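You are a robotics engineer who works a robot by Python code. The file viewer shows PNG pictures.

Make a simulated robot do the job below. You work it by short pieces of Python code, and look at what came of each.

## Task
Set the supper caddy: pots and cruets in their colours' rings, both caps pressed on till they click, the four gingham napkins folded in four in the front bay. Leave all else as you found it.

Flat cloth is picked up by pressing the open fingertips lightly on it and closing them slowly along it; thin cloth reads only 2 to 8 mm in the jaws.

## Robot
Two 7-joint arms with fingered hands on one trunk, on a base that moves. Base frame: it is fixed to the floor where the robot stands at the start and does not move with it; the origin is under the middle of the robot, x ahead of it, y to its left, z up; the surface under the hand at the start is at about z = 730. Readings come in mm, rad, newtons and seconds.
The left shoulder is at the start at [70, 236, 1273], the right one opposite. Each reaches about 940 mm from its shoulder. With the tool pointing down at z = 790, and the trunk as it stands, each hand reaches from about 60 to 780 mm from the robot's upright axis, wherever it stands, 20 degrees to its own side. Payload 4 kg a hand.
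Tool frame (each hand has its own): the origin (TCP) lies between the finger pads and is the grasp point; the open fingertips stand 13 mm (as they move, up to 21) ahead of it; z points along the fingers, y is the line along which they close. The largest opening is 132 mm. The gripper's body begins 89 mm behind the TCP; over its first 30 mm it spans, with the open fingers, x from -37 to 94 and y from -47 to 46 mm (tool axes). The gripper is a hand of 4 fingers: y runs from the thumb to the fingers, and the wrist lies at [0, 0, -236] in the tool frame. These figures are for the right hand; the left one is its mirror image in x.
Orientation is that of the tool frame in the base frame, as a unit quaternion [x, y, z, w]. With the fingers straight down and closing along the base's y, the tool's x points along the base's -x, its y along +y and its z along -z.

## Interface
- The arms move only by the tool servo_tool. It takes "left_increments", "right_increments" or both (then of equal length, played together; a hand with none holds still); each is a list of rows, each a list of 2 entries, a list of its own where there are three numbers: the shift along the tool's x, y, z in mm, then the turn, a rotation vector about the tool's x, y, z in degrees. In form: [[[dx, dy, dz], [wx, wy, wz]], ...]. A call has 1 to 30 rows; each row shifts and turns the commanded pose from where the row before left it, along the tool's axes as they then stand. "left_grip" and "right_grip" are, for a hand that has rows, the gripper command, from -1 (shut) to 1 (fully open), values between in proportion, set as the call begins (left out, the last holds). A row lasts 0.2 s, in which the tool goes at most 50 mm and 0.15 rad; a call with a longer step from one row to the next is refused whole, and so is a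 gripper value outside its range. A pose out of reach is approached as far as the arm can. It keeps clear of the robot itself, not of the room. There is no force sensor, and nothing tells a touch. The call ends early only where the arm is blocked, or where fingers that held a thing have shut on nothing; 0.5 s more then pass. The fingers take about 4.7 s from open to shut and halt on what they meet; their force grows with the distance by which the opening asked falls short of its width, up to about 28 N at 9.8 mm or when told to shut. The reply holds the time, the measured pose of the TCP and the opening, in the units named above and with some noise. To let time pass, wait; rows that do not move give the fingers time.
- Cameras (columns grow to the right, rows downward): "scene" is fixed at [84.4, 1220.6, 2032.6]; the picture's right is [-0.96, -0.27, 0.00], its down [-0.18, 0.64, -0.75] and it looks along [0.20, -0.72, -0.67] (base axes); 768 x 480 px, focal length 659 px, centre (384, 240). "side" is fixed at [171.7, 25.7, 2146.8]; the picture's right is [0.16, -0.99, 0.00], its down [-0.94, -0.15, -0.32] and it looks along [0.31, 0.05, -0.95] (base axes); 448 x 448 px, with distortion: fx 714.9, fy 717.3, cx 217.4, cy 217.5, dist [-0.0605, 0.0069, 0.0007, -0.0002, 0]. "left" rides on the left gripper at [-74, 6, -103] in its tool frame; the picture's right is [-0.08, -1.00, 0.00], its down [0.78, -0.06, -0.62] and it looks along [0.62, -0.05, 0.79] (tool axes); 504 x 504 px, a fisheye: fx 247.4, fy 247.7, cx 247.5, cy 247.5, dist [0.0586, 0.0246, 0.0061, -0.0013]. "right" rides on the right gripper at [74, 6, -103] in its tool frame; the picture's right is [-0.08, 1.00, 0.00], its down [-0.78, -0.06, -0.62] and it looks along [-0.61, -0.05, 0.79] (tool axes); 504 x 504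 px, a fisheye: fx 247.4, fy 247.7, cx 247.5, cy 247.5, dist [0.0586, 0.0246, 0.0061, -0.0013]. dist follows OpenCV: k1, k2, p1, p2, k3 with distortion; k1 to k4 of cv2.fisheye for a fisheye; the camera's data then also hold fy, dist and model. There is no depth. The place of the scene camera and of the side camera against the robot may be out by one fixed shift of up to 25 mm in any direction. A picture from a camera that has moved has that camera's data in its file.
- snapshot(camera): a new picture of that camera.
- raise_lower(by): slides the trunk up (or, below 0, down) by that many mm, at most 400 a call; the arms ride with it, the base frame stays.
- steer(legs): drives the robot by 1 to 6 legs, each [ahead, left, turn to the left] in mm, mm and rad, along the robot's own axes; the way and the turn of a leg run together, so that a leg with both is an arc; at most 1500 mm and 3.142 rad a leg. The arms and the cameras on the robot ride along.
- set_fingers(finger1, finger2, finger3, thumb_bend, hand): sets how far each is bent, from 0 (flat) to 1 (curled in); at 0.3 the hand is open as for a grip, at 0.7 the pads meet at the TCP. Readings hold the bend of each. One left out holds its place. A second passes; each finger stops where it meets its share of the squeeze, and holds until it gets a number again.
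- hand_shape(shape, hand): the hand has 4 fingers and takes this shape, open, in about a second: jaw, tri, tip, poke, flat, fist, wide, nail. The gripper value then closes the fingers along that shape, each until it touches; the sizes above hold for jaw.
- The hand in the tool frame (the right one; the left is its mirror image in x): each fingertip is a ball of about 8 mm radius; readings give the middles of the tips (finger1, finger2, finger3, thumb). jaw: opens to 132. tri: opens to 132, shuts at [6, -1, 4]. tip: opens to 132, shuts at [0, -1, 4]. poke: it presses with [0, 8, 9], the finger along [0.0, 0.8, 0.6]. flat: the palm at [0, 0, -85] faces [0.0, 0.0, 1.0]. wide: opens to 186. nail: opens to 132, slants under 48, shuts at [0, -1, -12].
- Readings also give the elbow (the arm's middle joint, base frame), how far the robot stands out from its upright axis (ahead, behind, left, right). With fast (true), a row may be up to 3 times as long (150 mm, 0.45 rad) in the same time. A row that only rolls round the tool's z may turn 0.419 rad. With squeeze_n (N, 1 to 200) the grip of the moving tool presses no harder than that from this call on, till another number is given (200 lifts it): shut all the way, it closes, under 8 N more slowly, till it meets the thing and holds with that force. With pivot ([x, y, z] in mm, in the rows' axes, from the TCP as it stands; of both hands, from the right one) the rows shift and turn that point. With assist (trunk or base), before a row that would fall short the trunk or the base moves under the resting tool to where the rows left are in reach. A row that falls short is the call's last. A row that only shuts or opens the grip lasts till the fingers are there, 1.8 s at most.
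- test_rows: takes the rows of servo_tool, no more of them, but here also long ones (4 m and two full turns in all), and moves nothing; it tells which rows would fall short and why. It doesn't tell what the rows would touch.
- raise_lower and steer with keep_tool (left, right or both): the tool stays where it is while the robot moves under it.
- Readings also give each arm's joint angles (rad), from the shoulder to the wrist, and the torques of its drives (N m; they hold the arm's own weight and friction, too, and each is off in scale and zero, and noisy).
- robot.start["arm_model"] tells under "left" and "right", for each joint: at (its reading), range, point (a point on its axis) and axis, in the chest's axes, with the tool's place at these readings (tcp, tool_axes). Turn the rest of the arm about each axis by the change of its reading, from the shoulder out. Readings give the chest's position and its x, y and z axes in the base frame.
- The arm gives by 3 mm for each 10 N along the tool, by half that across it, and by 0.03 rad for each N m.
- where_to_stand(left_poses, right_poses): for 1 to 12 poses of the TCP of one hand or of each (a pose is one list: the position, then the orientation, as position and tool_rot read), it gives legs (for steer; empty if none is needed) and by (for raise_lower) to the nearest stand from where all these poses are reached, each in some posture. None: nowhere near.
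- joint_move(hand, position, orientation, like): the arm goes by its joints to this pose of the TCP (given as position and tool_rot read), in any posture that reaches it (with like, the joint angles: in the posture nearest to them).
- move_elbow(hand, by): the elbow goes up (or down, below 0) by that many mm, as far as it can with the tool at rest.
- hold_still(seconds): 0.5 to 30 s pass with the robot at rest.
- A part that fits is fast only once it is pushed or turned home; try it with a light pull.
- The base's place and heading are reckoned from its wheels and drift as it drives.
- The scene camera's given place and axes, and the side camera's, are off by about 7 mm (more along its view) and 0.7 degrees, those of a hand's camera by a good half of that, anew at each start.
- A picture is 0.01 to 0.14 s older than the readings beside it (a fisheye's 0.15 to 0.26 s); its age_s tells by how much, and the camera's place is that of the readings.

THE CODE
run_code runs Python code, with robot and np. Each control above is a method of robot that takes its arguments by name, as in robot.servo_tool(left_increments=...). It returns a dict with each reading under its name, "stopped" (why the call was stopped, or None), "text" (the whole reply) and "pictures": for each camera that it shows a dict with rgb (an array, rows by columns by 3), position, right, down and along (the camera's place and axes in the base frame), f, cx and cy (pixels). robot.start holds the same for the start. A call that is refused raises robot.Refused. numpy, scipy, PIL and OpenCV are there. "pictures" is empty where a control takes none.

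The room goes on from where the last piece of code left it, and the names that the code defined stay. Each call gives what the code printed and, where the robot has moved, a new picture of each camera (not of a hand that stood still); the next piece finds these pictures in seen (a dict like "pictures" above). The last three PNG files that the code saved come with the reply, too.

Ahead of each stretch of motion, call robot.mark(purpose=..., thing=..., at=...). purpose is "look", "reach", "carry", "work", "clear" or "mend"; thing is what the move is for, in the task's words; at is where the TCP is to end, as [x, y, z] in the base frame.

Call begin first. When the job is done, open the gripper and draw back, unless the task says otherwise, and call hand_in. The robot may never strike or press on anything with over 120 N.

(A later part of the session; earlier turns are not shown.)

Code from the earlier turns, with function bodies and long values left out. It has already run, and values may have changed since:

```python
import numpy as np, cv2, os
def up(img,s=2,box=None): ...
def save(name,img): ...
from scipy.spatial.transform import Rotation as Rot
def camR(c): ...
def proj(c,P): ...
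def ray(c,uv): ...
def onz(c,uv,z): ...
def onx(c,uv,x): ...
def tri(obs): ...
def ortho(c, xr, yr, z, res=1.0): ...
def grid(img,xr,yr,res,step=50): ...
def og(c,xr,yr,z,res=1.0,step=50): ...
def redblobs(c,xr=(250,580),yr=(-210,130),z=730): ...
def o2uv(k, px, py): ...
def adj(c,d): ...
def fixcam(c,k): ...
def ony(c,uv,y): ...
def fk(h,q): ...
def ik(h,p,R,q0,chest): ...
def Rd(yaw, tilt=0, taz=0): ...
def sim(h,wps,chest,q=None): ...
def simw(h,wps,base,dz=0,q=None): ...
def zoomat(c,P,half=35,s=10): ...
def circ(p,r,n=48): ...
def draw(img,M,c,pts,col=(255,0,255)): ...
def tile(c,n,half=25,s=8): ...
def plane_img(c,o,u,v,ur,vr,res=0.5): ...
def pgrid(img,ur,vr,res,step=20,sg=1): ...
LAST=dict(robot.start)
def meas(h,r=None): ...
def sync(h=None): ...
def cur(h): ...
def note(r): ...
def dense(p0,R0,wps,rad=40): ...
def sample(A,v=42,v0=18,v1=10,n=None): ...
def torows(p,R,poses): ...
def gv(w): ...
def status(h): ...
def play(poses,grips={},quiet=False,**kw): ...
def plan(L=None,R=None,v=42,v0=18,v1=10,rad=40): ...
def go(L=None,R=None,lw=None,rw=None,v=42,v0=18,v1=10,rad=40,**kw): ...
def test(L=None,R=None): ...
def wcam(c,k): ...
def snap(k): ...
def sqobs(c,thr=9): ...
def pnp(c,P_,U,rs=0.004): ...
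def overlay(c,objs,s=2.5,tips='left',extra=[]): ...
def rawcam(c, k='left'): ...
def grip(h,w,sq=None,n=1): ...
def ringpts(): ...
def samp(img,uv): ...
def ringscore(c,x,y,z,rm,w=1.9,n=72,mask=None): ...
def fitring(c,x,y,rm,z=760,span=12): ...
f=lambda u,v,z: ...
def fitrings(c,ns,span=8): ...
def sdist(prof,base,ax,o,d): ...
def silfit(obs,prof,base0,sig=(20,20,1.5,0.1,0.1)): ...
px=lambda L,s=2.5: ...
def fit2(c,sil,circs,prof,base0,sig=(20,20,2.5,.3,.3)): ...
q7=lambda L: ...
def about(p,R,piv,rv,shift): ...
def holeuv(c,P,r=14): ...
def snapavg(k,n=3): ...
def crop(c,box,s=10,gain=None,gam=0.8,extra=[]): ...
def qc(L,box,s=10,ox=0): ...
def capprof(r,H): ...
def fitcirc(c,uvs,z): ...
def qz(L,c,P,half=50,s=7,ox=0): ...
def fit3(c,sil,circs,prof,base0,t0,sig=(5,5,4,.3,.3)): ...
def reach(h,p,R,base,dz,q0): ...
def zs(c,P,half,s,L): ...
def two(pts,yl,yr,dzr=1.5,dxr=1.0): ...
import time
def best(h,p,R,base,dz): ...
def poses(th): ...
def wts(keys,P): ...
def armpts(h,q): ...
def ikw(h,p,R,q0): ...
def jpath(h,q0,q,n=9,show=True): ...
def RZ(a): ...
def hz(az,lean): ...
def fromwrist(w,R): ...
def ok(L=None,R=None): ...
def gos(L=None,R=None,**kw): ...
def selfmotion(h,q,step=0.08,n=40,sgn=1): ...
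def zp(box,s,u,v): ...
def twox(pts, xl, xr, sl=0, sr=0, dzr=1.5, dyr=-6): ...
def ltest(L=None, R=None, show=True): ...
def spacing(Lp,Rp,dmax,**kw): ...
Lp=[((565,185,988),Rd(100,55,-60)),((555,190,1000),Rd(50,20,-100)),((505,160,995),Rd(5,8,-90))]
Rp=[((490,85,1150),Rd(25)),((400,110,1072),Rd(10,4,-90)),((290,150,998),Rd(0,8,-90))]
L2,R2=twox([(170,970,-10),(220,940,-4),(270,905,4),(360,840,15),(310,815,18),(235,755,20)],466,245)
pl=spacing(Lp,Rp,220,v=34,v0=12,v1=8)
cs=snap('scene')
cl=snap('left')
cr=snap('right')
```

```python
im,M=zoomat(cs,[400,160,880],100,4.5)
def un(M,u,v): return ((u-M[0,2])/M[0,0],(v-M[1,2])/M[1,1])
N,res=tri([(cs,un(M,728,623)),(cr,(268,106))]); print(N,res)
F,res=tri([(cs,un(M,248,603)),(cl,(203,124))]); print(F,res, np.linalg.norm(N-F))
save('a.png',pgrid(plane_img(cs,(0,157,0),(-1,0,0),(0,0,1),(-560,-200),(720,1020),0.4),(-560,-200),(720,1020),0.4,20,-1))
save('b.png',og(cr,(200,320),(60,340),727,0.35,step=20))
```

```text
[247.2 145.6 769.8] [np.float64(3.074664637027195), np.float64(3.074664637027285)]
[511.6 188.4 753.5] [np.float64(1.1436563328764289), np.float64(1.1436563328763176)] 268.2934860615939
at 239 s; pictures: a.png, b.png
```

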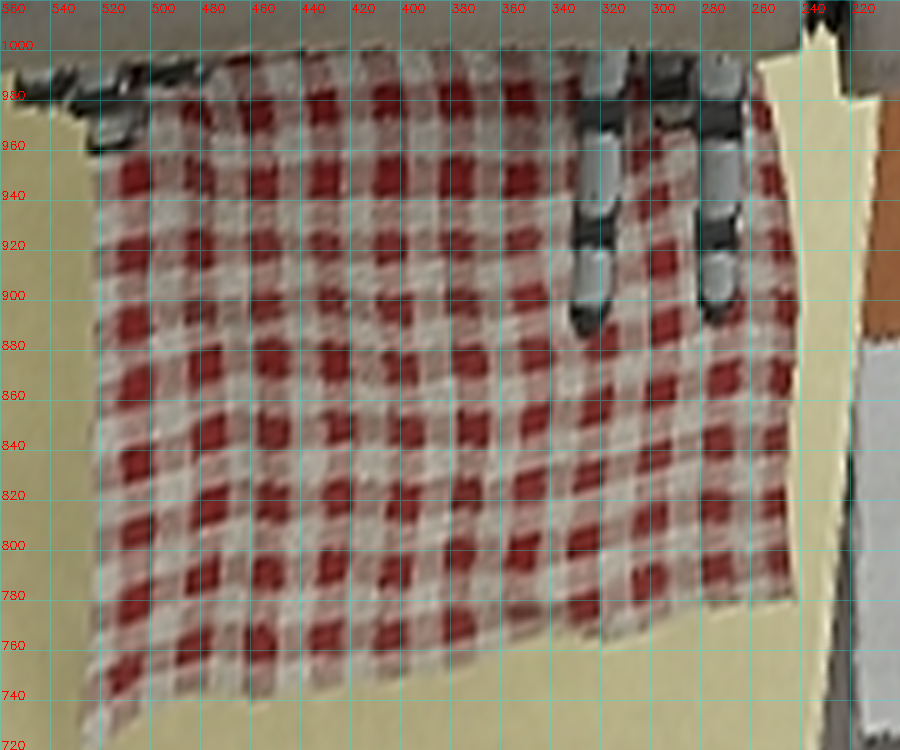

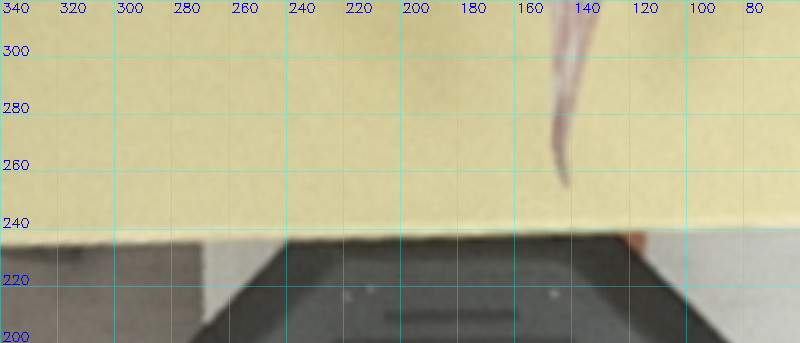

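```python
robot.mark(purpose='work',thing='red napkin',at=[466,358,835])
pts=[(168,985,-10),(218,945,-4),(270,903,4),(358,835,15)]
L2,R2=twox(pts,466,249,dzr=-11,dyr=-4)
gos(L=L2,R=R2,v=22,v0=12,v1=8)
cs=snap('scene'); cd=snap('side'); cl=snap('left'); cr=snap('right')
save('a.png',og(cl,(180,540),(120,420),729,0.4,step=20))
save('b.png',og(cr,(180,540),(120,420),729,0.4,step=20))
save('c.png',og(cs,(180,540),(120,420),729,0.4,step=20))
```

```text
left at [466.8 358.5 834.4] off cmd [ 0.8  0.5 -0.6] ang 0.4 w 0.0 bend [0.76, 0.65, 0.78, 0.71] q [1.44, 0.28, -2.12, 1.69, -1.26, -0.24, -1.71] elb [430.0, 518.0, 1292.0] t 242.8
right at [249.2 352.2 824.2] off cmd [ 0.2 -1.8  0.2] ang 0.2 w 0.0 bend [0.26, 0.7, 0.19, 0.7] q [1.22, -0.17, -2.08, 1.83, -0.95, -0.55, 1.88] elb [408.0, 61.0, 1221.0] t 242.8
at 243 s; pictures: scene, right, left, side, a.png, b.png, c.png
```

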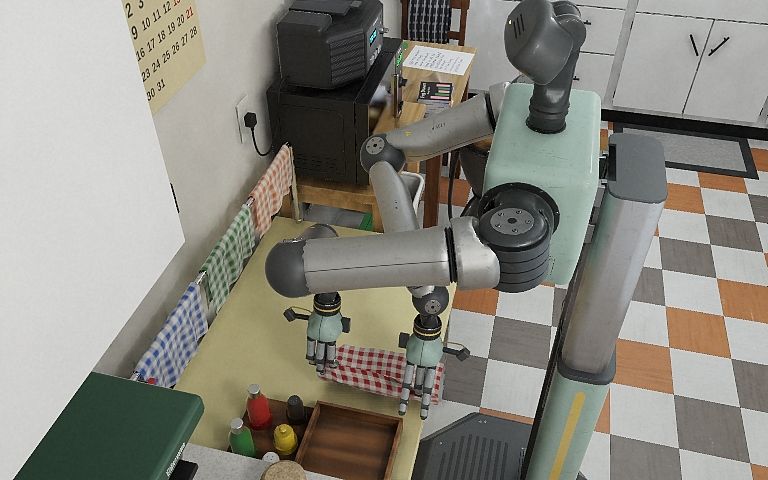

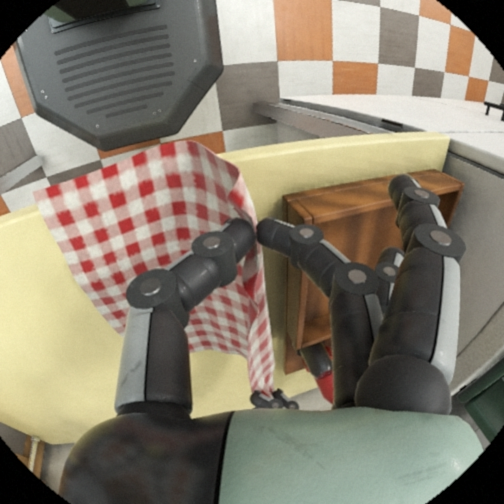

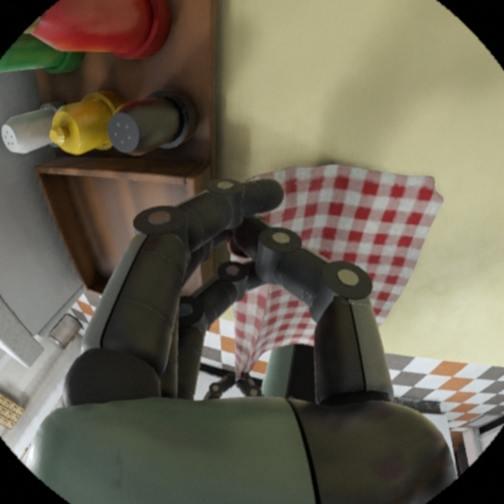

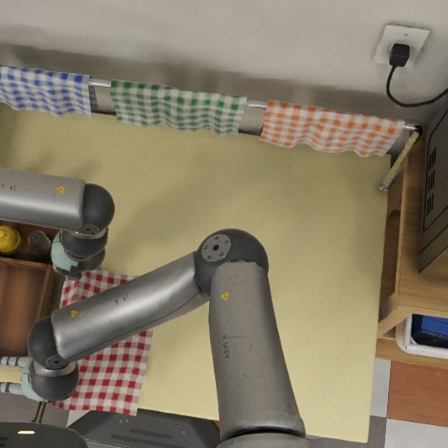

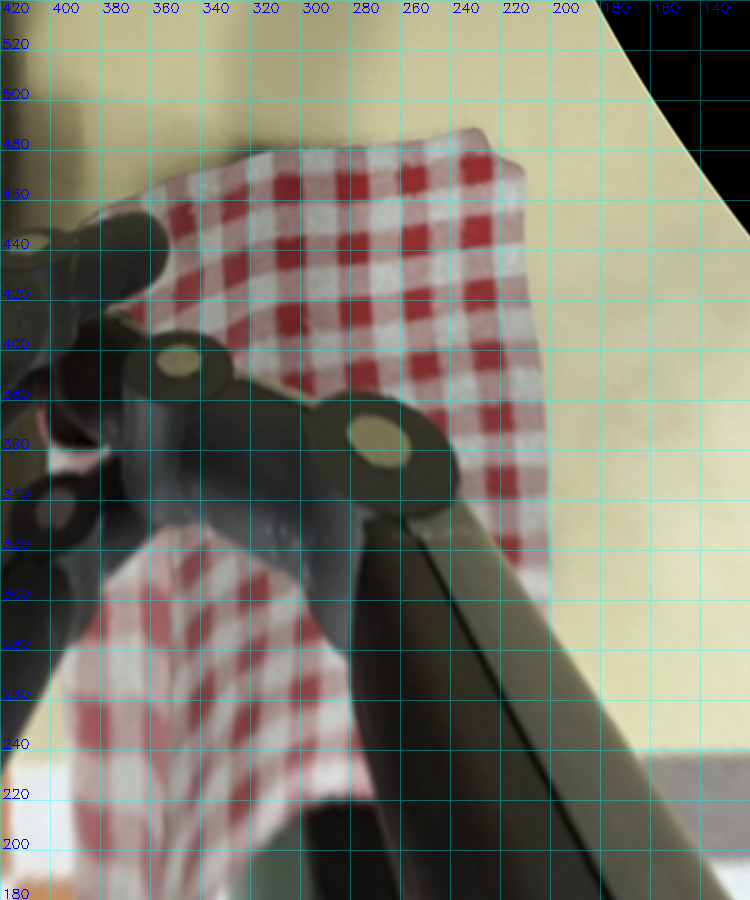

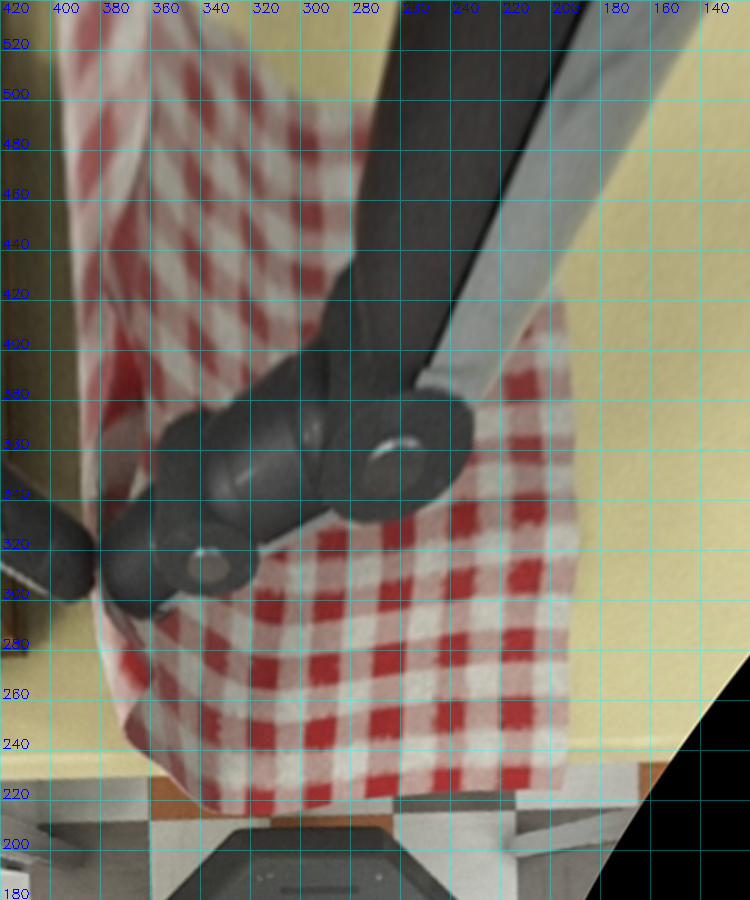

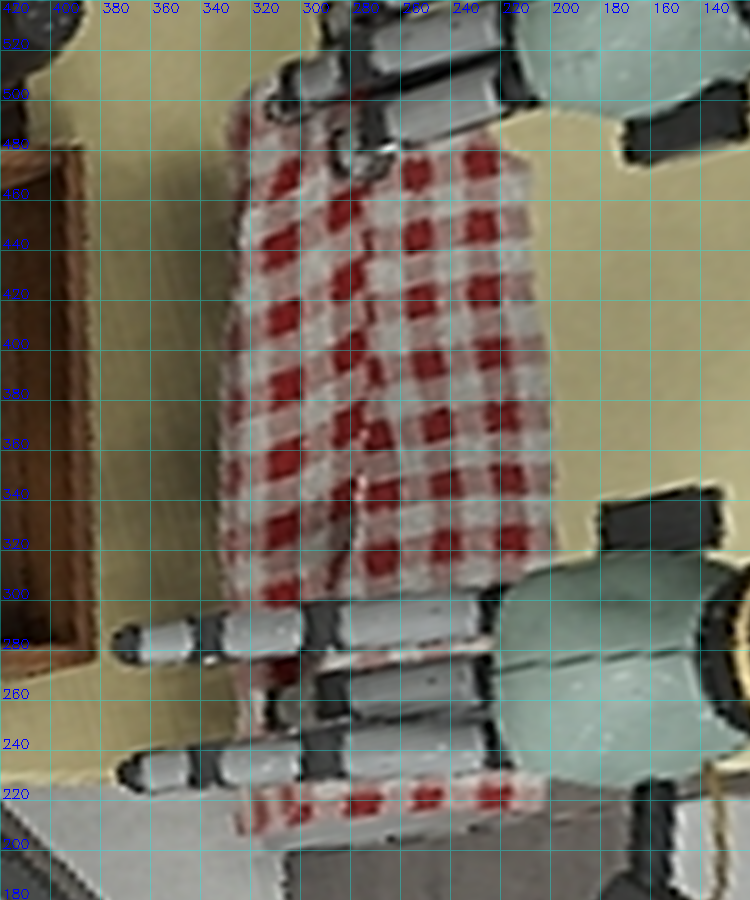

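```python
robot.mark(purpose='work',thing='red napkin',at=[468,229,753])
pts=[(325,822,16),(275,792,18),(243,764,20),(229,753,20)]
L2,R2=twox(pts,468,251,dzr=1,dyr=3)
R2[0]=((250,326,814),R2[0][1]); R2[1]=((251,278,788),R2[1][1])
gos(L=L2,R=R2,v=20,v0=10,v1=6)
cs=snap('scene'); cd=snap('side'); cl=snap('left'); cr=snap('right')
save('a.png',og(cl,(180,540),(120,420),731,0.4,step=20))
save('b.png',og(cr,(180,540),(120,420),731,0.4,step=20))
save('c.png',og(cs,(180,540),(120,420),731,0.4,step=20))
```

```text
left at [468.6 229.9 752.3] off cmd [ 0.6  0.9 -0.7] ang 0.4 w 0.0 bend [0.76, 0.65, 0.78, 0.71] q [1.2, -0.22, -2.19, 1.02, -1.28, -0.14, -1.77] elb [399.0, 346.0, 1215.0] t 245.8
right at [251.7 230.4 753.2] off cmd [ 0.7 -1.6 -0.8] ang 0.3 w 0.0 bend [0.26, 0.7, 0.19, 0.7] q [1.04, 0.32, -2.21, 1.95, -0.49, -0.7, 1.24] elb [379.0, -110.0, 1165.0] t 245.8
at 246 s; pictures: scene, right, left, side, a.png, b.png, c.png
```

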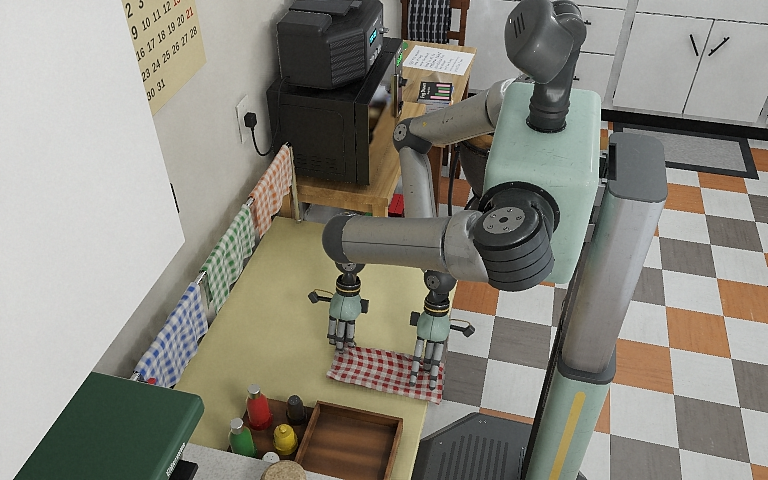

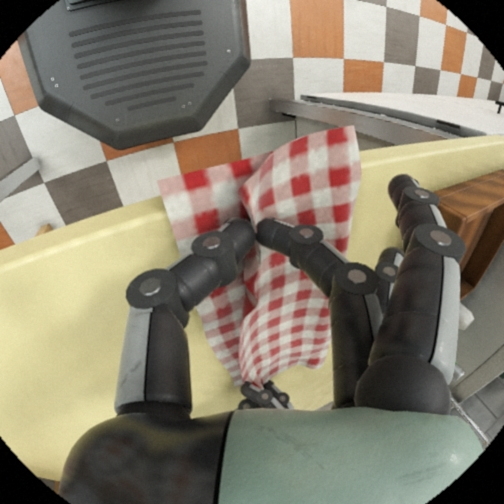

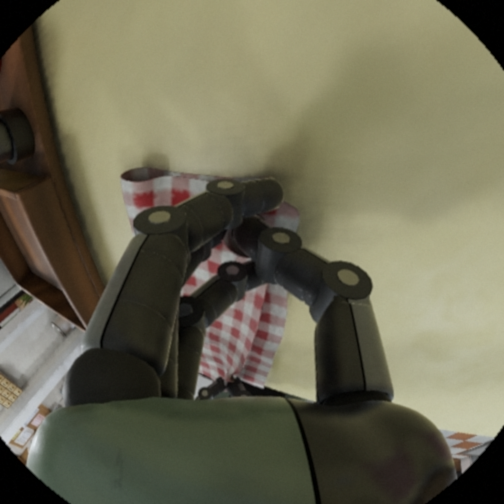

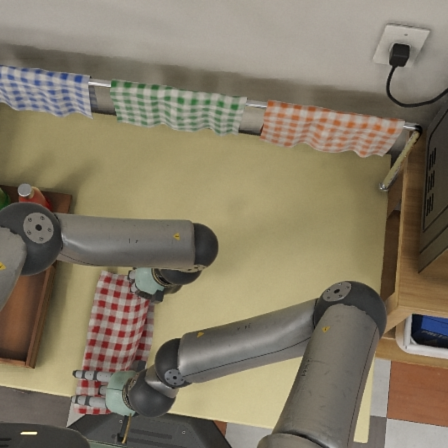

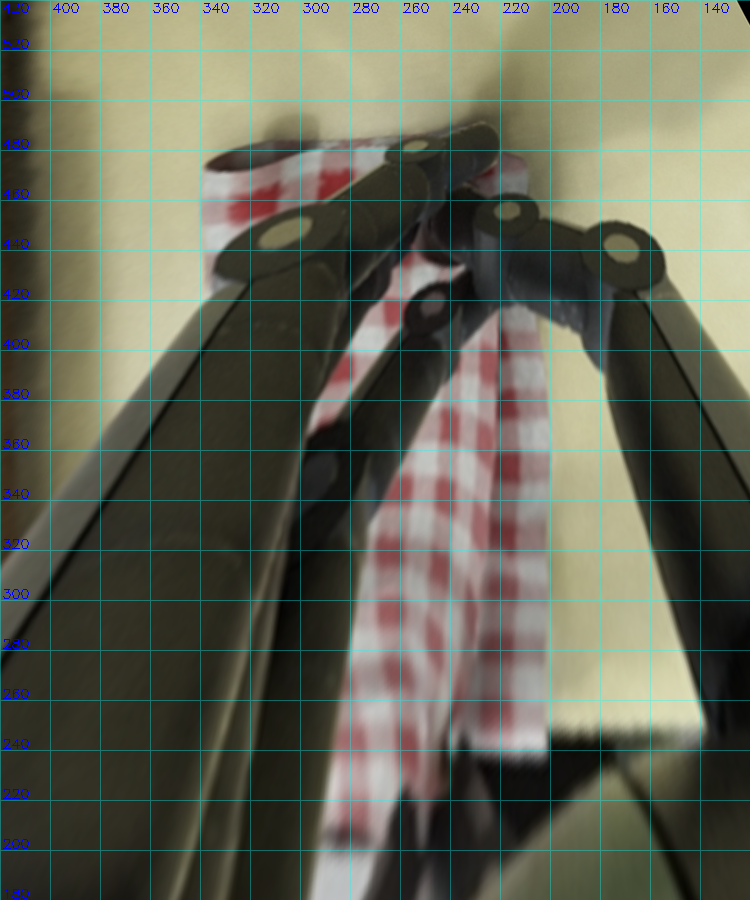

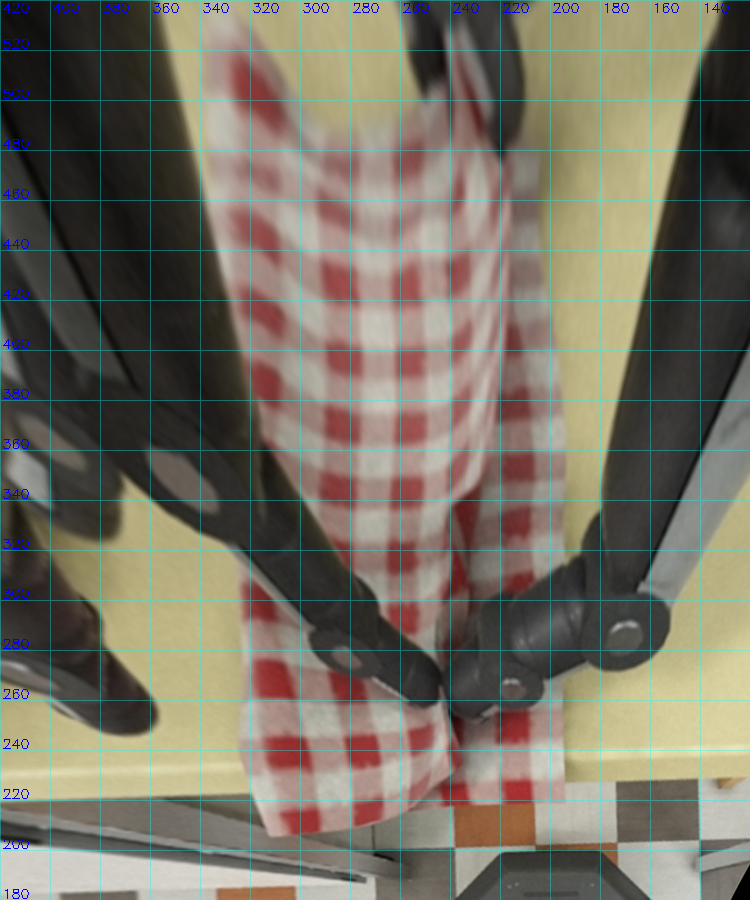

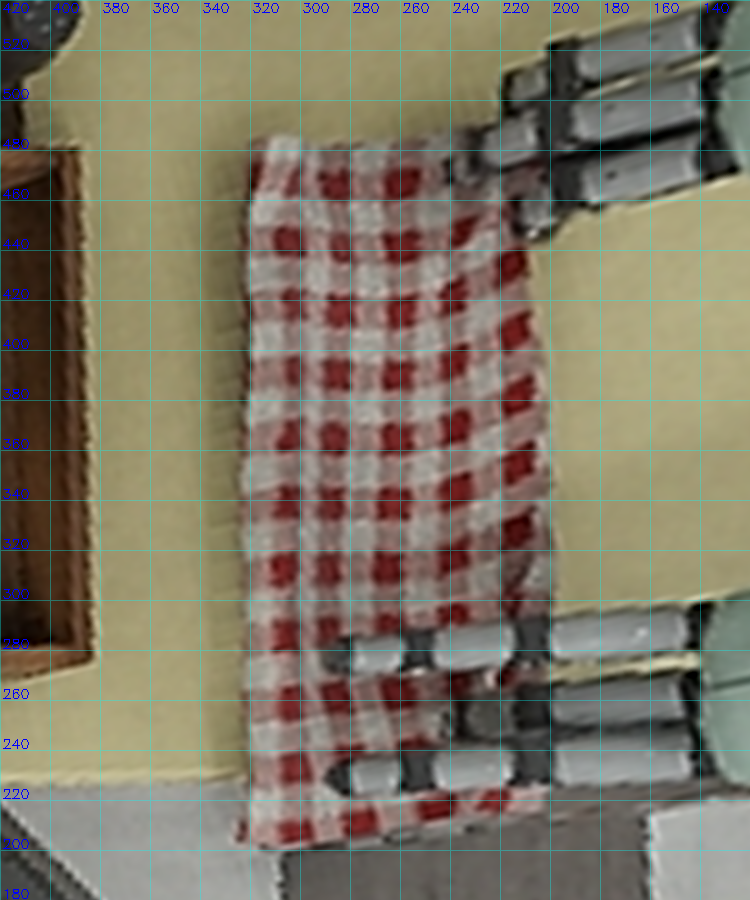

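```python
Rw=[((255,215,810),Rd(0,15,90)),((380,40,920),Rd(45,15,30)),((620,-150,1075),Rd(90,35,0))]
for ln in (45,55):
    Lw=[((468,215,810),Rd(0,15,90)),((380,260,860),Rd(45,15,30)),((225,262,790),Rd(90,ln-10,0))]
    L3=[((215,262,735),Rd(90,ln,0)),((240,262,745),Rd(90,ln,0)),((330,275,900),Rd(110,30,20)),((375,340,1000),Rd(160,10,70)),((368,470,1000),Rd(180,0,90)),((368,590,870),Rd(180,5,90)),((368,470,775),Rd(180,20,90))]
    print(ln); ltest(Lw+L3,Rw+[Rw[-1]]*len(L3))
```

```text
45
left hand would fall short: row 3, 4, 5, 6, 7, 8, 9 (row 3: the arm would meet the robot's body; short by 64.0 mm and 0.349 rad; another posture of the arm reaches the last pose; with assist the robot looks for a place from which the rows are in reach)
55
left hand would fall short: row 3, 4, 5, 6, 7, 8, 9 (row 3: the arm would meet the robot's body; short by 85.0 mm and 0.506 rad; another posture of the arm reaches the last pose; with assist the robot looks for a place from which the rows are in reach)
at 246 s; pictures: scene, side
```

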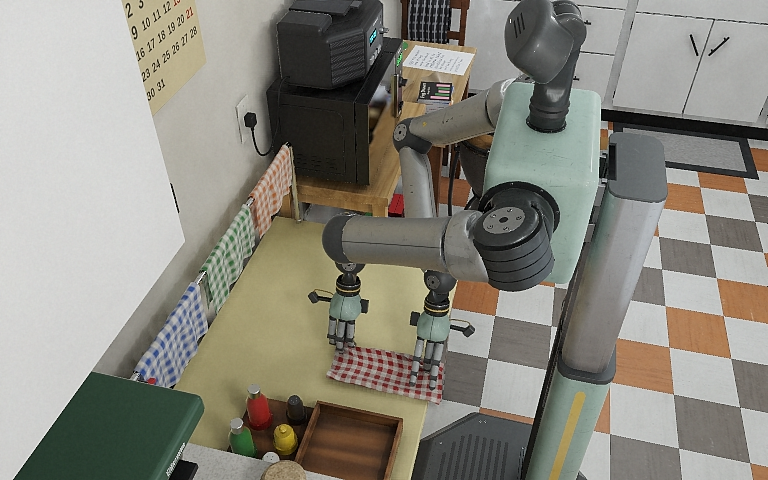

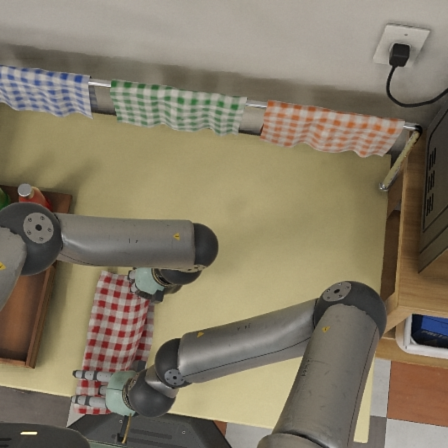

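```python
def lt(L=None,R=None):
    args={}
    for h,w in (('left',L),('right',R)):
        if w is not None: args[h+'_increments']=torows(*cur(h),[(np.array(p,float),R_) for p,R_ in w])
    t=robot.test_rows(**args)['text']
    s=[l[:170].replace('hand would fall short','') for l in t.split('\n') if 'fall short' in l]
    return 'OK' if not s else ' | '.join(s)
up=((468,215,810),Rd(0,15,90))
for yaw,ln,az in ((90,25,0),(90,35,0),(70,35,-20),(70,45,-20),(55,45,-35),(90,45,-30),(90,50,-45),(45,45,-45)):
    Lw=[up,((380,330,850),Rd(yaw/2,20,-40)),((250,300,790),Rd(yaw,ln-8,az-10)),((220,262,735),Rd(yaw,ln,az))]
    print('L',yaw,ln,az,lt(Lw,Rw+[Rw[-1]]))
for yaw,ln,az in ((90,35,0),(90,45,0),(110,45,20),(-70,45,20),(-60,45,30),(-90,40,0),(-45,45,45)):
    Rv=[((255,215,800),Rd(0,15,90)),((215,230,780),Rd(yaw/2,ln-8,(az+90)/2)),((220,255,735),Rd(yaw,ln,az))]
    print('R',yaw,ln,az,lt([up,((560,300,950),Rd(30)),((600,400,1050),Rd(60,20,0))],Rv))
```

```text
L 90 25 0 OK
L 90 35 0 OK
L 70 35 -20 OK
L 70 45 -20 OK
L 55 45 -35 OK
L 90 45 -30 OK
L 90 50 -45 OK
L 45 45 -45 OK
R 90 35 0 OK
R 90 45 0 right : row 3 (row 3: the arm would meet the robot's body; short by 23.0 mm and 0.471 rad; another posture of the arm reaches the last pose; with ass
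R 110 45 20 right : row 3 (row 3: the arm would meet the robot's body; short by 8.0 mm and 0.192 rad; another posture of the arm reaches the last pose; with assi
R -70 45 20 right : row 3 (row 3: the arm would meet the robot's body; short by 10.0 mm and 0.122 rad; another posture of the arm reaches the last pose; with ass
R -60 45 30 OK
R -90 40 0 right : row 3 (row 3: the arm would meet the robot's body; short by 20.0 mm and 0.314 rad; another posture of the arm reaches the last pose; with ass
R -45 45 45 OK
at 246 s; pictures: scene, side
```

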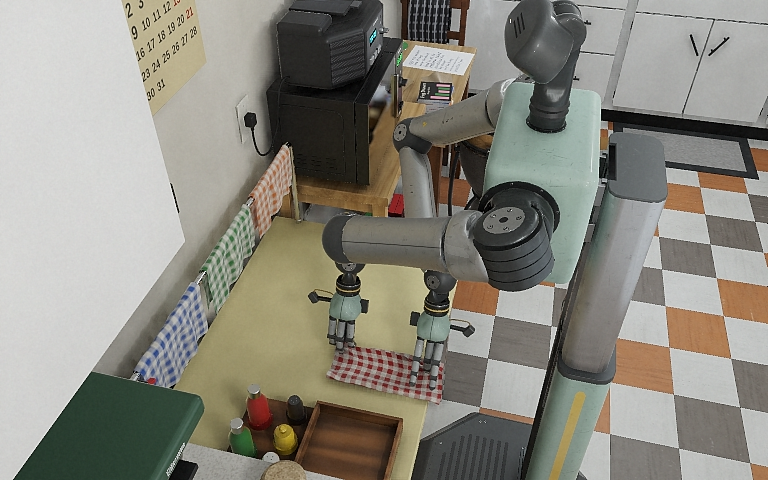

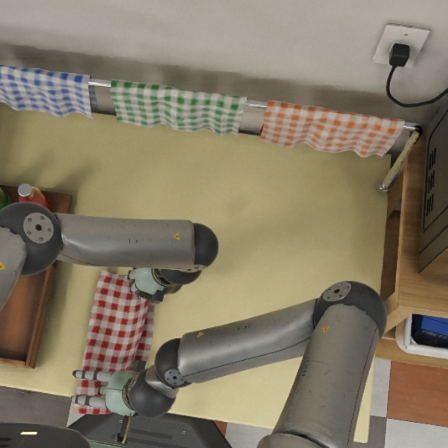

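```python
for yaw,ln,az in ((90,40,0),(90,43,0),(82,42,-8)):
    RO=Rd(yaw,ln,az)
    Lw=[up,((380,330,850),Rd(45,20,-40)),((250,300,790),Rd(yaw,ln-8,az-10)),((214,265,745),RO),((222,262,733),RO),((240,262,748),RO)]
    for L3 in ([((330,275,880),Rd(110,30,10)),((380,330,985),Rd(150,10,40)),((368,450,1000),Rd(180,0,90)),((368,590,870),Rd(180,5,90)),((368,470,775),Rd(180,20,90))],
               [((330,275,880),Rd(80,30,10)),((400,300,985),Rd(40,10,40)),((368,450,1000),Rd(0,0,90)),((368,590,870),Rd(0,5,90)),((368,470,775),Rd(0,20,90))]):
        print(yaw,ln,az,lt(Lw+L3,Rw+[Rw[-1]]*(len(Lw+L3)-3)))
```

```text
90 40 0 left : row 3, 4, 5, 6, 7, 8, 9, 10, 11 (row 3: joint 3, 5 at its end (1 is at the shoulder); short by 32.0 mm and 0.175 rad; another posture of the a
90 40 0 left : row 3, 4, 5, 6, 7, 8, 9 (row 3: joint 3, 5 at its end (1 is at the shoulder); short by 32.0 mm and 0.175 rad; another posture of the arm reach
90 43 0 left : row 4, 5, 6, 7, 8, 9, 10, 11 (row 4: the arm would meet the robot's body; short by 38.0 mm and 0.105 rad; another posture of the arm reaches t
90 43 0 left : row 4, 5, 6, 7, 8, 9 (row 4: the arm would meet the robot's body; short by 38.0 mm and 0.105 rad; another posture of the arm reaches the last 
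82 42 -8 left : row 4, 5, 7, 8, 9, 10, 11 (row 4: the arm would meet the robot's body; short by 20.0 mm and 0.052 rad; another posture of the arm reaches the 
82 42 -8 left : row 4, 5, 7, 8, 9, 10, 11 (row 4: the arm would meet the robot's body; short by 20.0 mm and 0.052 rad; another posture of the arm reaches the
at 246 s; pictures: scene, side
```

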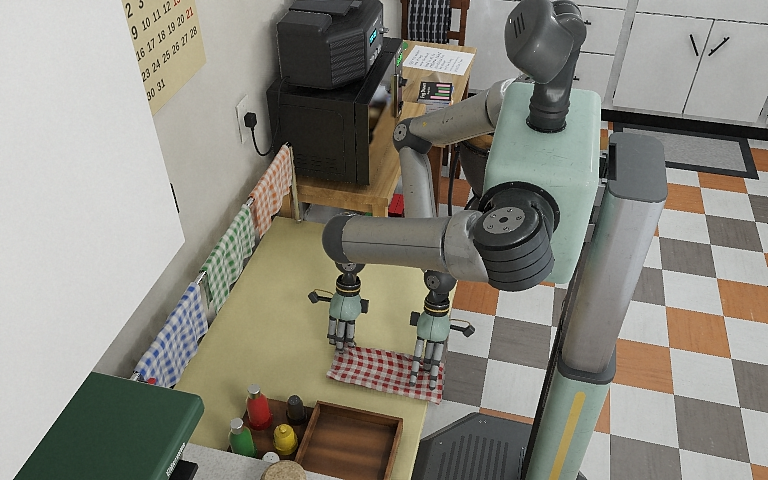

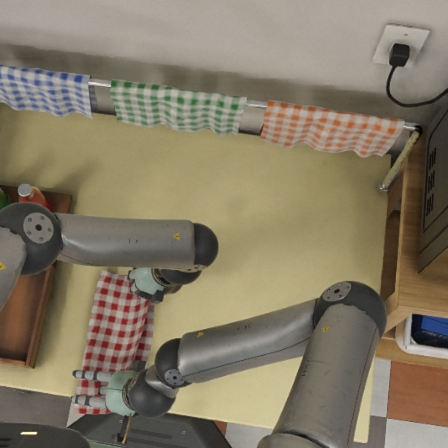

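```python
def sim(h,wps,q=None,start=None):
    q=np.array(LAST[h+'_joint angles'] if q is None else q,float); p0,R0,_=armpts(h,q)
    for p,R in wps:
        p=np.array(p,float); rv=Rot.from_matrix(R@R0.T).as_rotvec(); n=int(max(np.linalg.norm(p-p0)/40,np.linalg.norm(rv)/0.14,1))+1
        for t in np.linspace(0,1,n+1)[1:]: q,e,el=ikw(h,p0+(p-p0)*t,Rot.from_rotvec(rv*t).as_matrix()@R0,q)
        print(p.round().astype(int).tolist(),'err %.0f'%e,np.round(q,2).tolist(),'elb',el.round().astype(int).tolist(),'wr',armpts(h,q)[2][4].round().astype(int).tolist())
        p0,R0=p,R
    return q
RO=Rd(90,40,0)
Lw=[up,((380,330,850),Rd(45,20,-40)),((250,300,790),Rd(90,32,-10)),((214,265,745),RO),((240,262,748),RO)]
L3=[((330,275,880),Rd(110,30,10)),((380,330,985),Rd(150,10,40)),((368,450,1000),Rd(180,0,90)),((368,590,870),Rd(180,5,90)),((368,470,775),Rd(180,20,90))]
q=sim('left',Lw+L3)
print()
q=sim('left',Lw[:2])
for qq,el,bad in selfmotion('left',q,0.2,14,1)[::2]: print(qq.round(2),el.round(),bad+1)
for qq,el,bad in selfmotion('left',q,0.2,14,-1)[::2]: print(qq.round(2),el.round(),bad+1)
```

```text
[468, 215, 810] err 0 [1.32, -0.12, -2.07, 1.26, -1.31, -0.14, -1.7] elb [424, 373, 1255] wr [479, 135, 1114]
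[380, 330, 850] err 0 [1.22, 0.82, -2.04, 2.23, -0.7, -0.78, -1.31] elb [331, 676, 1253] wr [350, 423, 1131]
[250, 300, 790] err 0 [0.04, 0.62, -1.78, 2.1, 1.45, -0.93, -2.82] elb [102, 616, 1053] wr [52, 344, 997]
[214, 265, 745] err 0 [-0.25, 0.4, -1.6, 1.76, 1.45, -0.61, -2.89] elb [14, 544, 1031] wr [-13, 276, 947]
[240, 262, 748] err 0 [-0.21, 0.39, -1.57, 1.78, 1.42, -0.65, -2.91] elb [27, 543, 1027] wr [12, 273, 947]
[330, 275, 880] err 61 [-0.13, 0.46, -1.29, 2.21, 1.45, -1.04, -2.98] elb [61, 568, 1031] wr [133, 296, 1044]
[380, 330, 985] err 47 [-0.15, 0.29, -0.54, 2.43, 0.0, -1.99, -1.52] elb [74, 522, 1015] wr [272, 368, 1143]
[368, 450, 1000] err 68 [-0.35, -0.01, 0.03, 2.49, 0.0, -1.99, -1.61] elb [8, 437, 1016] wr [260, 446, 1143]
[368, 590, 870] err 0 [-0.24, -0.0, 0.37, 2.15, 0.01, -1.9, -1.95] elb [42, 450, 1009] wr [299, 544, 1078]
[368, 470, 775] err 0 [-0.19, 0.44, -0.48, 1.94, -0.02, -1.74, -1.0] elb [62, 576, 1034] wr [303, 433, 999]

[468, 215, 810] err 0 [1.32, -0.12, -2.07, 1.26, -1.31, -0.14, -1.7] elb [424, 373, 1255] wr [479, 135, 1114]
[380, 330, 850] err 0 [1.22, 0.82, -2.04, 2.23, -0.7, -0.78, -1.31] elb [331, 676, 1253] wr [350, 423, 1131]
[ 1.3  0.8 -2.2  2.2 -0.6 -0.8 -1.3] [ 350.  665. 1273.] []
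[ 1.5  0.6 -2.4  2.2 -0.5 -0.7 -1.2] [ 386.  629. 1316.] []
[ 1.7  0.4 -2.7  2.2 -0.3 -0.7 -1.1] [ 418.  573. 1357.] [3]
[ 1.8  0.2 -2.9  2.2 -0.1 -0.7 -0.9] [ 437.  500. 1390.] [3]
[ 1.8 -0.1 -3.   2.2  0.1 -0.7 -0.8] [ 439.  416. 1409.] [3]
[ 1.8 -0.3 -3.2  2.2  0.3 -0.7 -0.7] [ 423.  332. 1409.] [3]
[ 1.8 -0.6 -3.4  2.2  0.6 -0.8 -0.5] [ 390.  256. 1392.] [2 3]
[ 1.1  0.9 -1.9  2.2 -0.8 -0.8 -1.4] [ 314.  684. 1233.] []
[ 0.9  0.9 -1.6  2.2 -0.9 -0.8 -1.4] [ 279.  692. 1197.] []
[ 0.6  0.9 -1.3  2.2 -1.  -0.9 -1.5] [ 244.  691. 1163.] []
[ 0.4  0.8 -1.   2.2 -1.1 -0.9 -1.6] [ 208.  681. 1128.] []
[ 0.2  0.7 -0.8  2.2 -1.3 -1.  -1.7] [ 170.  659. 1092.] []
[ 0.   0.6 -0.5  2.2 -1.4 -1.  -1.7] [ 130.  619. 1056.] []
[-0.1  0.4 -0.3  2.2 -1.6 -1.1 -1.8] [  97.  561. 1026.] [5]
at 246 s; pictures: none, as the robot has not moved
```

```python
def sh(W,dx,dy=0): return [(np.array(p,float)+[dx,dy,0],R) for p,R in W]
for back in (140,190):
  for ln in (42,50):
    RO=Rd(90,ln,0)
    Lw=[((240,255,800),Rd(55,30,10)),((205,262,745),RO),((222,262,733),RO),((240,262,748),RO)]
    for L3 in ([((330,275,880),Rd(110,30,10)),((380,330,985),Rd(150,15,30)),((368,450,1000),Rd(180,0,90)),((368,590,870),Rd(180,5,90)),((368,470,775),Rd(180,20,90))],
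               [((330,275,880),Rd(80,30,10)),((400,300,985),Rd(40,10,40)),((368,450,1000),Rd(0,0,90)),((368,590,870),Rd(0,5,90)),((368,470,775),Rd(0,20,90))]):
        W=[up]+sh(Lw+L3,back)
        print(back,ln,lt(W,Rw+[Rw[-1]]*(len(W)-3)))
        if ln==42 and back==140: sim('left',W)
```

```text
140 42 left : row 3 (row 3: joint 3, 5 at its end (1 is at the shoulder); short by 13.0 mm and 0.157 rad; another posture of the arm reaches the last pose; 
[468, 215, 810] err 0 [1.32, -0.12, -2.07, 1.26, -1.31, -0.14, -1.7] elb [424, 373, 1255] wr [479, 135, 1114]
[380, 255, 800] err 0 [1.19, -0.05, -2.27, 1.87, -1.45, -0.98, 0.01] elb [411, 402, 1208] wr [289, 192, 1065]
[345, 262, 745] err 0 [0.83, 0.08, -2.23, 1.7, -1.45, -1.54, 0.53] elb [341, 445, 1105] wr [236, 222, 967]
[362, 262, 733] err 0 [0.95, -0.03, -2.41, 1.67, -1.25, -1.4, 0.53] elb [366, 411, 1134] wr [244, 223, 963]
[380, 262, 748] err 0 [1.01, -0.01, -2.39, 1.71, -1.26, -1.37, 0.53] elb [378, 416, 1150] wr [261, 223, 980]
[470, 275, 880] err 0 [1.34, 0.21, -2.02, 1.96, -1.45, -0.87, 0.66] elb [429, 486, 1263] wr [379, 231, 1155]
[520, 330, 985] err 0 [1.61, 0.43, -1.83, 1.94, -1.45, -0.29, 0.99] elb [423, 560, 1360] wr [472, 291, 1291]
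[508, 450, 1000] err 0 [1.62, 0.84, -1.76, 1.92, -1.41, -0.02, 1.07] elb [350, 679, 1360] wr [510, 451, 1315]
[508, 590, 870] err 0 [1.43, 0.98, -1.93, 1.65, -1.16, -0.18, 0.66] elb [308, 713, 1312] wr [517, 574, 1183]
[508, 470, 775] err 0 [1.23, 0.44, -1.99, 1.38, -1.26, -0.39, 1.03] elb [399, 565, 1234] wr [534, 379, 1070]
140 42 left : row 3 (row 3: joint 3, 5 at its end (1 is at the shoulder); short by 13.0 mm and 0.157 rad; another posture of the arm reaches the last pose; 
[468, 215, 810] err 0 [1.32, -0.12, -2.07, 1.26, -1.31, -0.14, -1.7] elb [424, 373, 1255] wr [479, 135, 1114]
[380, 255, 800] err 0 [1.19, -0.05, -2.27, 1.87, -1.45, -0.98, 0.01] elb [411, 402, 1208] wr [289, 192, 1065]
[345, 262, 745] err 0 [0.83, 0.08, -2.23, 1.7, -1.45, -1.54, 0.53] elb [341, 445, 1105] wr [236, 222, 967]
[362, 262, 733] err 0 [0.95, -0.03, -2.41, 1.67, -1.25, -1.4, 0.53] elb [366, 411, 1134] wr [244, 223, 963]
[380, 262, 748] err 0 [1.01, -0.01, -2.39, 1.71, -1.26, -1.37, 0.53] elb [378, 416, 1150] wr [261, 223, 980]
[470, 275, 880] err 0 [1.43, 0.16, -2.12, 1.98, -1.36, -0.82, 0.17] elb [437, 470, 1289] wr [375, 229, 1156]
[540, 300, 985] err 0 [1.72, 0.31, -1.97, 1.78, -1.3, -0.07, -1.0] elb [433, 520, 1394] wr [504, 266, 1296]
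[508, 450, 1000] err 0 [1.85, 0.78, -2.09, 1.95, -1.2, 0.07, -2.02] elb [354, 666, 1413] wr [503, 448, 1315]
[508, 590, 870] err 0 [1.65, 0.9, -2.28, 1.68, -0.98, -0.08, -2.39] elb [329, 699, 1353] wr [512, 567, 1184]
[508, 470, 775] err 0 [1.37, 0.36, -2.26, 1.42, -1.12, -0.24, -2.0] elb [418, 541, 1269] wr [525, 370, 1071]
140 50 left : row 3, 4, 5, 6 (row 3: joint 3, 5 at its end (1 is at the shoulder); short by 32.0 mm and 0.384 rad; another posture of the arm reaches the la
140 50 left : row 3, 4, 5, 6 (row 3: joint 3, 5 at its end (1 is at the shoulder); short by 32.0 mm and 0.384 rad; another posture of the arm reaches the la
190 42 OK
190 42 OK
190 50 OK
190 50 OK
at 246 s; pictures: scene, side
```

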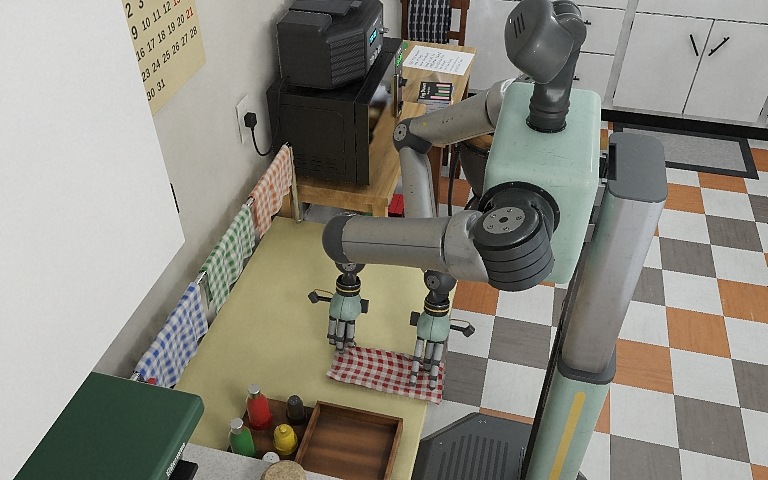

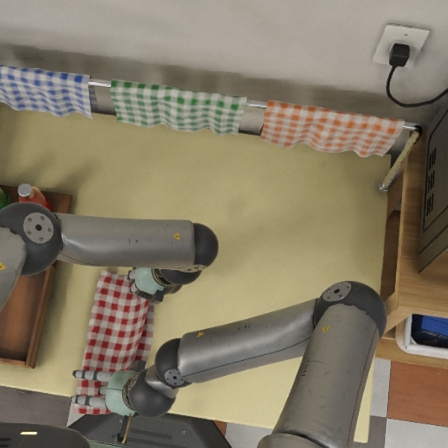

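```python
def grip2(wl,wr,sq=None):
    z=[[[0,0,0],[0,0,0]]]; kw=dict(left_increments=z,right_increments=z,left_grip=gv(wl),right_grip=gv(wr))
    if sq: kw['squeeze_n']=sq
    r=note(robot.servo_tool(**kw)); print('w',r['left_gripper_width'],r['right_gripper_width'],r['left_bend'],r['right_bend'],r['stopped'],r['clock']); return r
robot.mark(purpose='clear',thing='red napkin',at=[455,260,820])
grip2(28,28)
cl1=snap('left'); cr1=snap('right')
Lw=[((468,212,790),Rd(0,18,90)),((460,265,825),Rd(30,20,40))]
Rw=[((251,212,795),Rd(0,18,90)),((300,80,870),Rd(30,10,60)),((420,-70,960),Rd(70,20,10))]
gos(L=Lw,R=Rw,v=40,v0=10)
cs=snapavg('scene'); cd=snapavg('side')
save('a.png',og(cs,(180,540),(120,420),731,0.4,step=20))
save('b.png',og(cd,(180,540),(120,420),731,0.4,step=20))
save('c.png',np.hstack([cl1['rgb'],cr1['rgb']]))
```

```text
w 28.4 30.4 [0.62, 0.61, 0.62, 0.61] [0.02, 0.62, 0.01, 0.61] None 247.0
left at [460.9 265.3 824. ] off cmd [ 0.9  0.3 -1. ] ang 0.3 w 28.0 bend [0.62, 0.61, 0.62, 0.62] q [1.37, 0.05, -2.13, 1.7, -1.3, -0.52, -0.89] elb [432.0, 439.0, 1267.0] t 250.6
right at [420.5 -72.3 959.1] off cmd [ 0.5 -2.3 -0.9] ang 0.4 w 29.6 bend [0.01, 0.62, 0.01, 0.61] q [1.65, 1.25, -2.1, 2.44, -1.0, -0.59, -0.21] elb [234.0, -346.0, 1348.0] t 250.6
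at 251 s; pictures: scene, right, left, side, a.png, b.png, c.png
```

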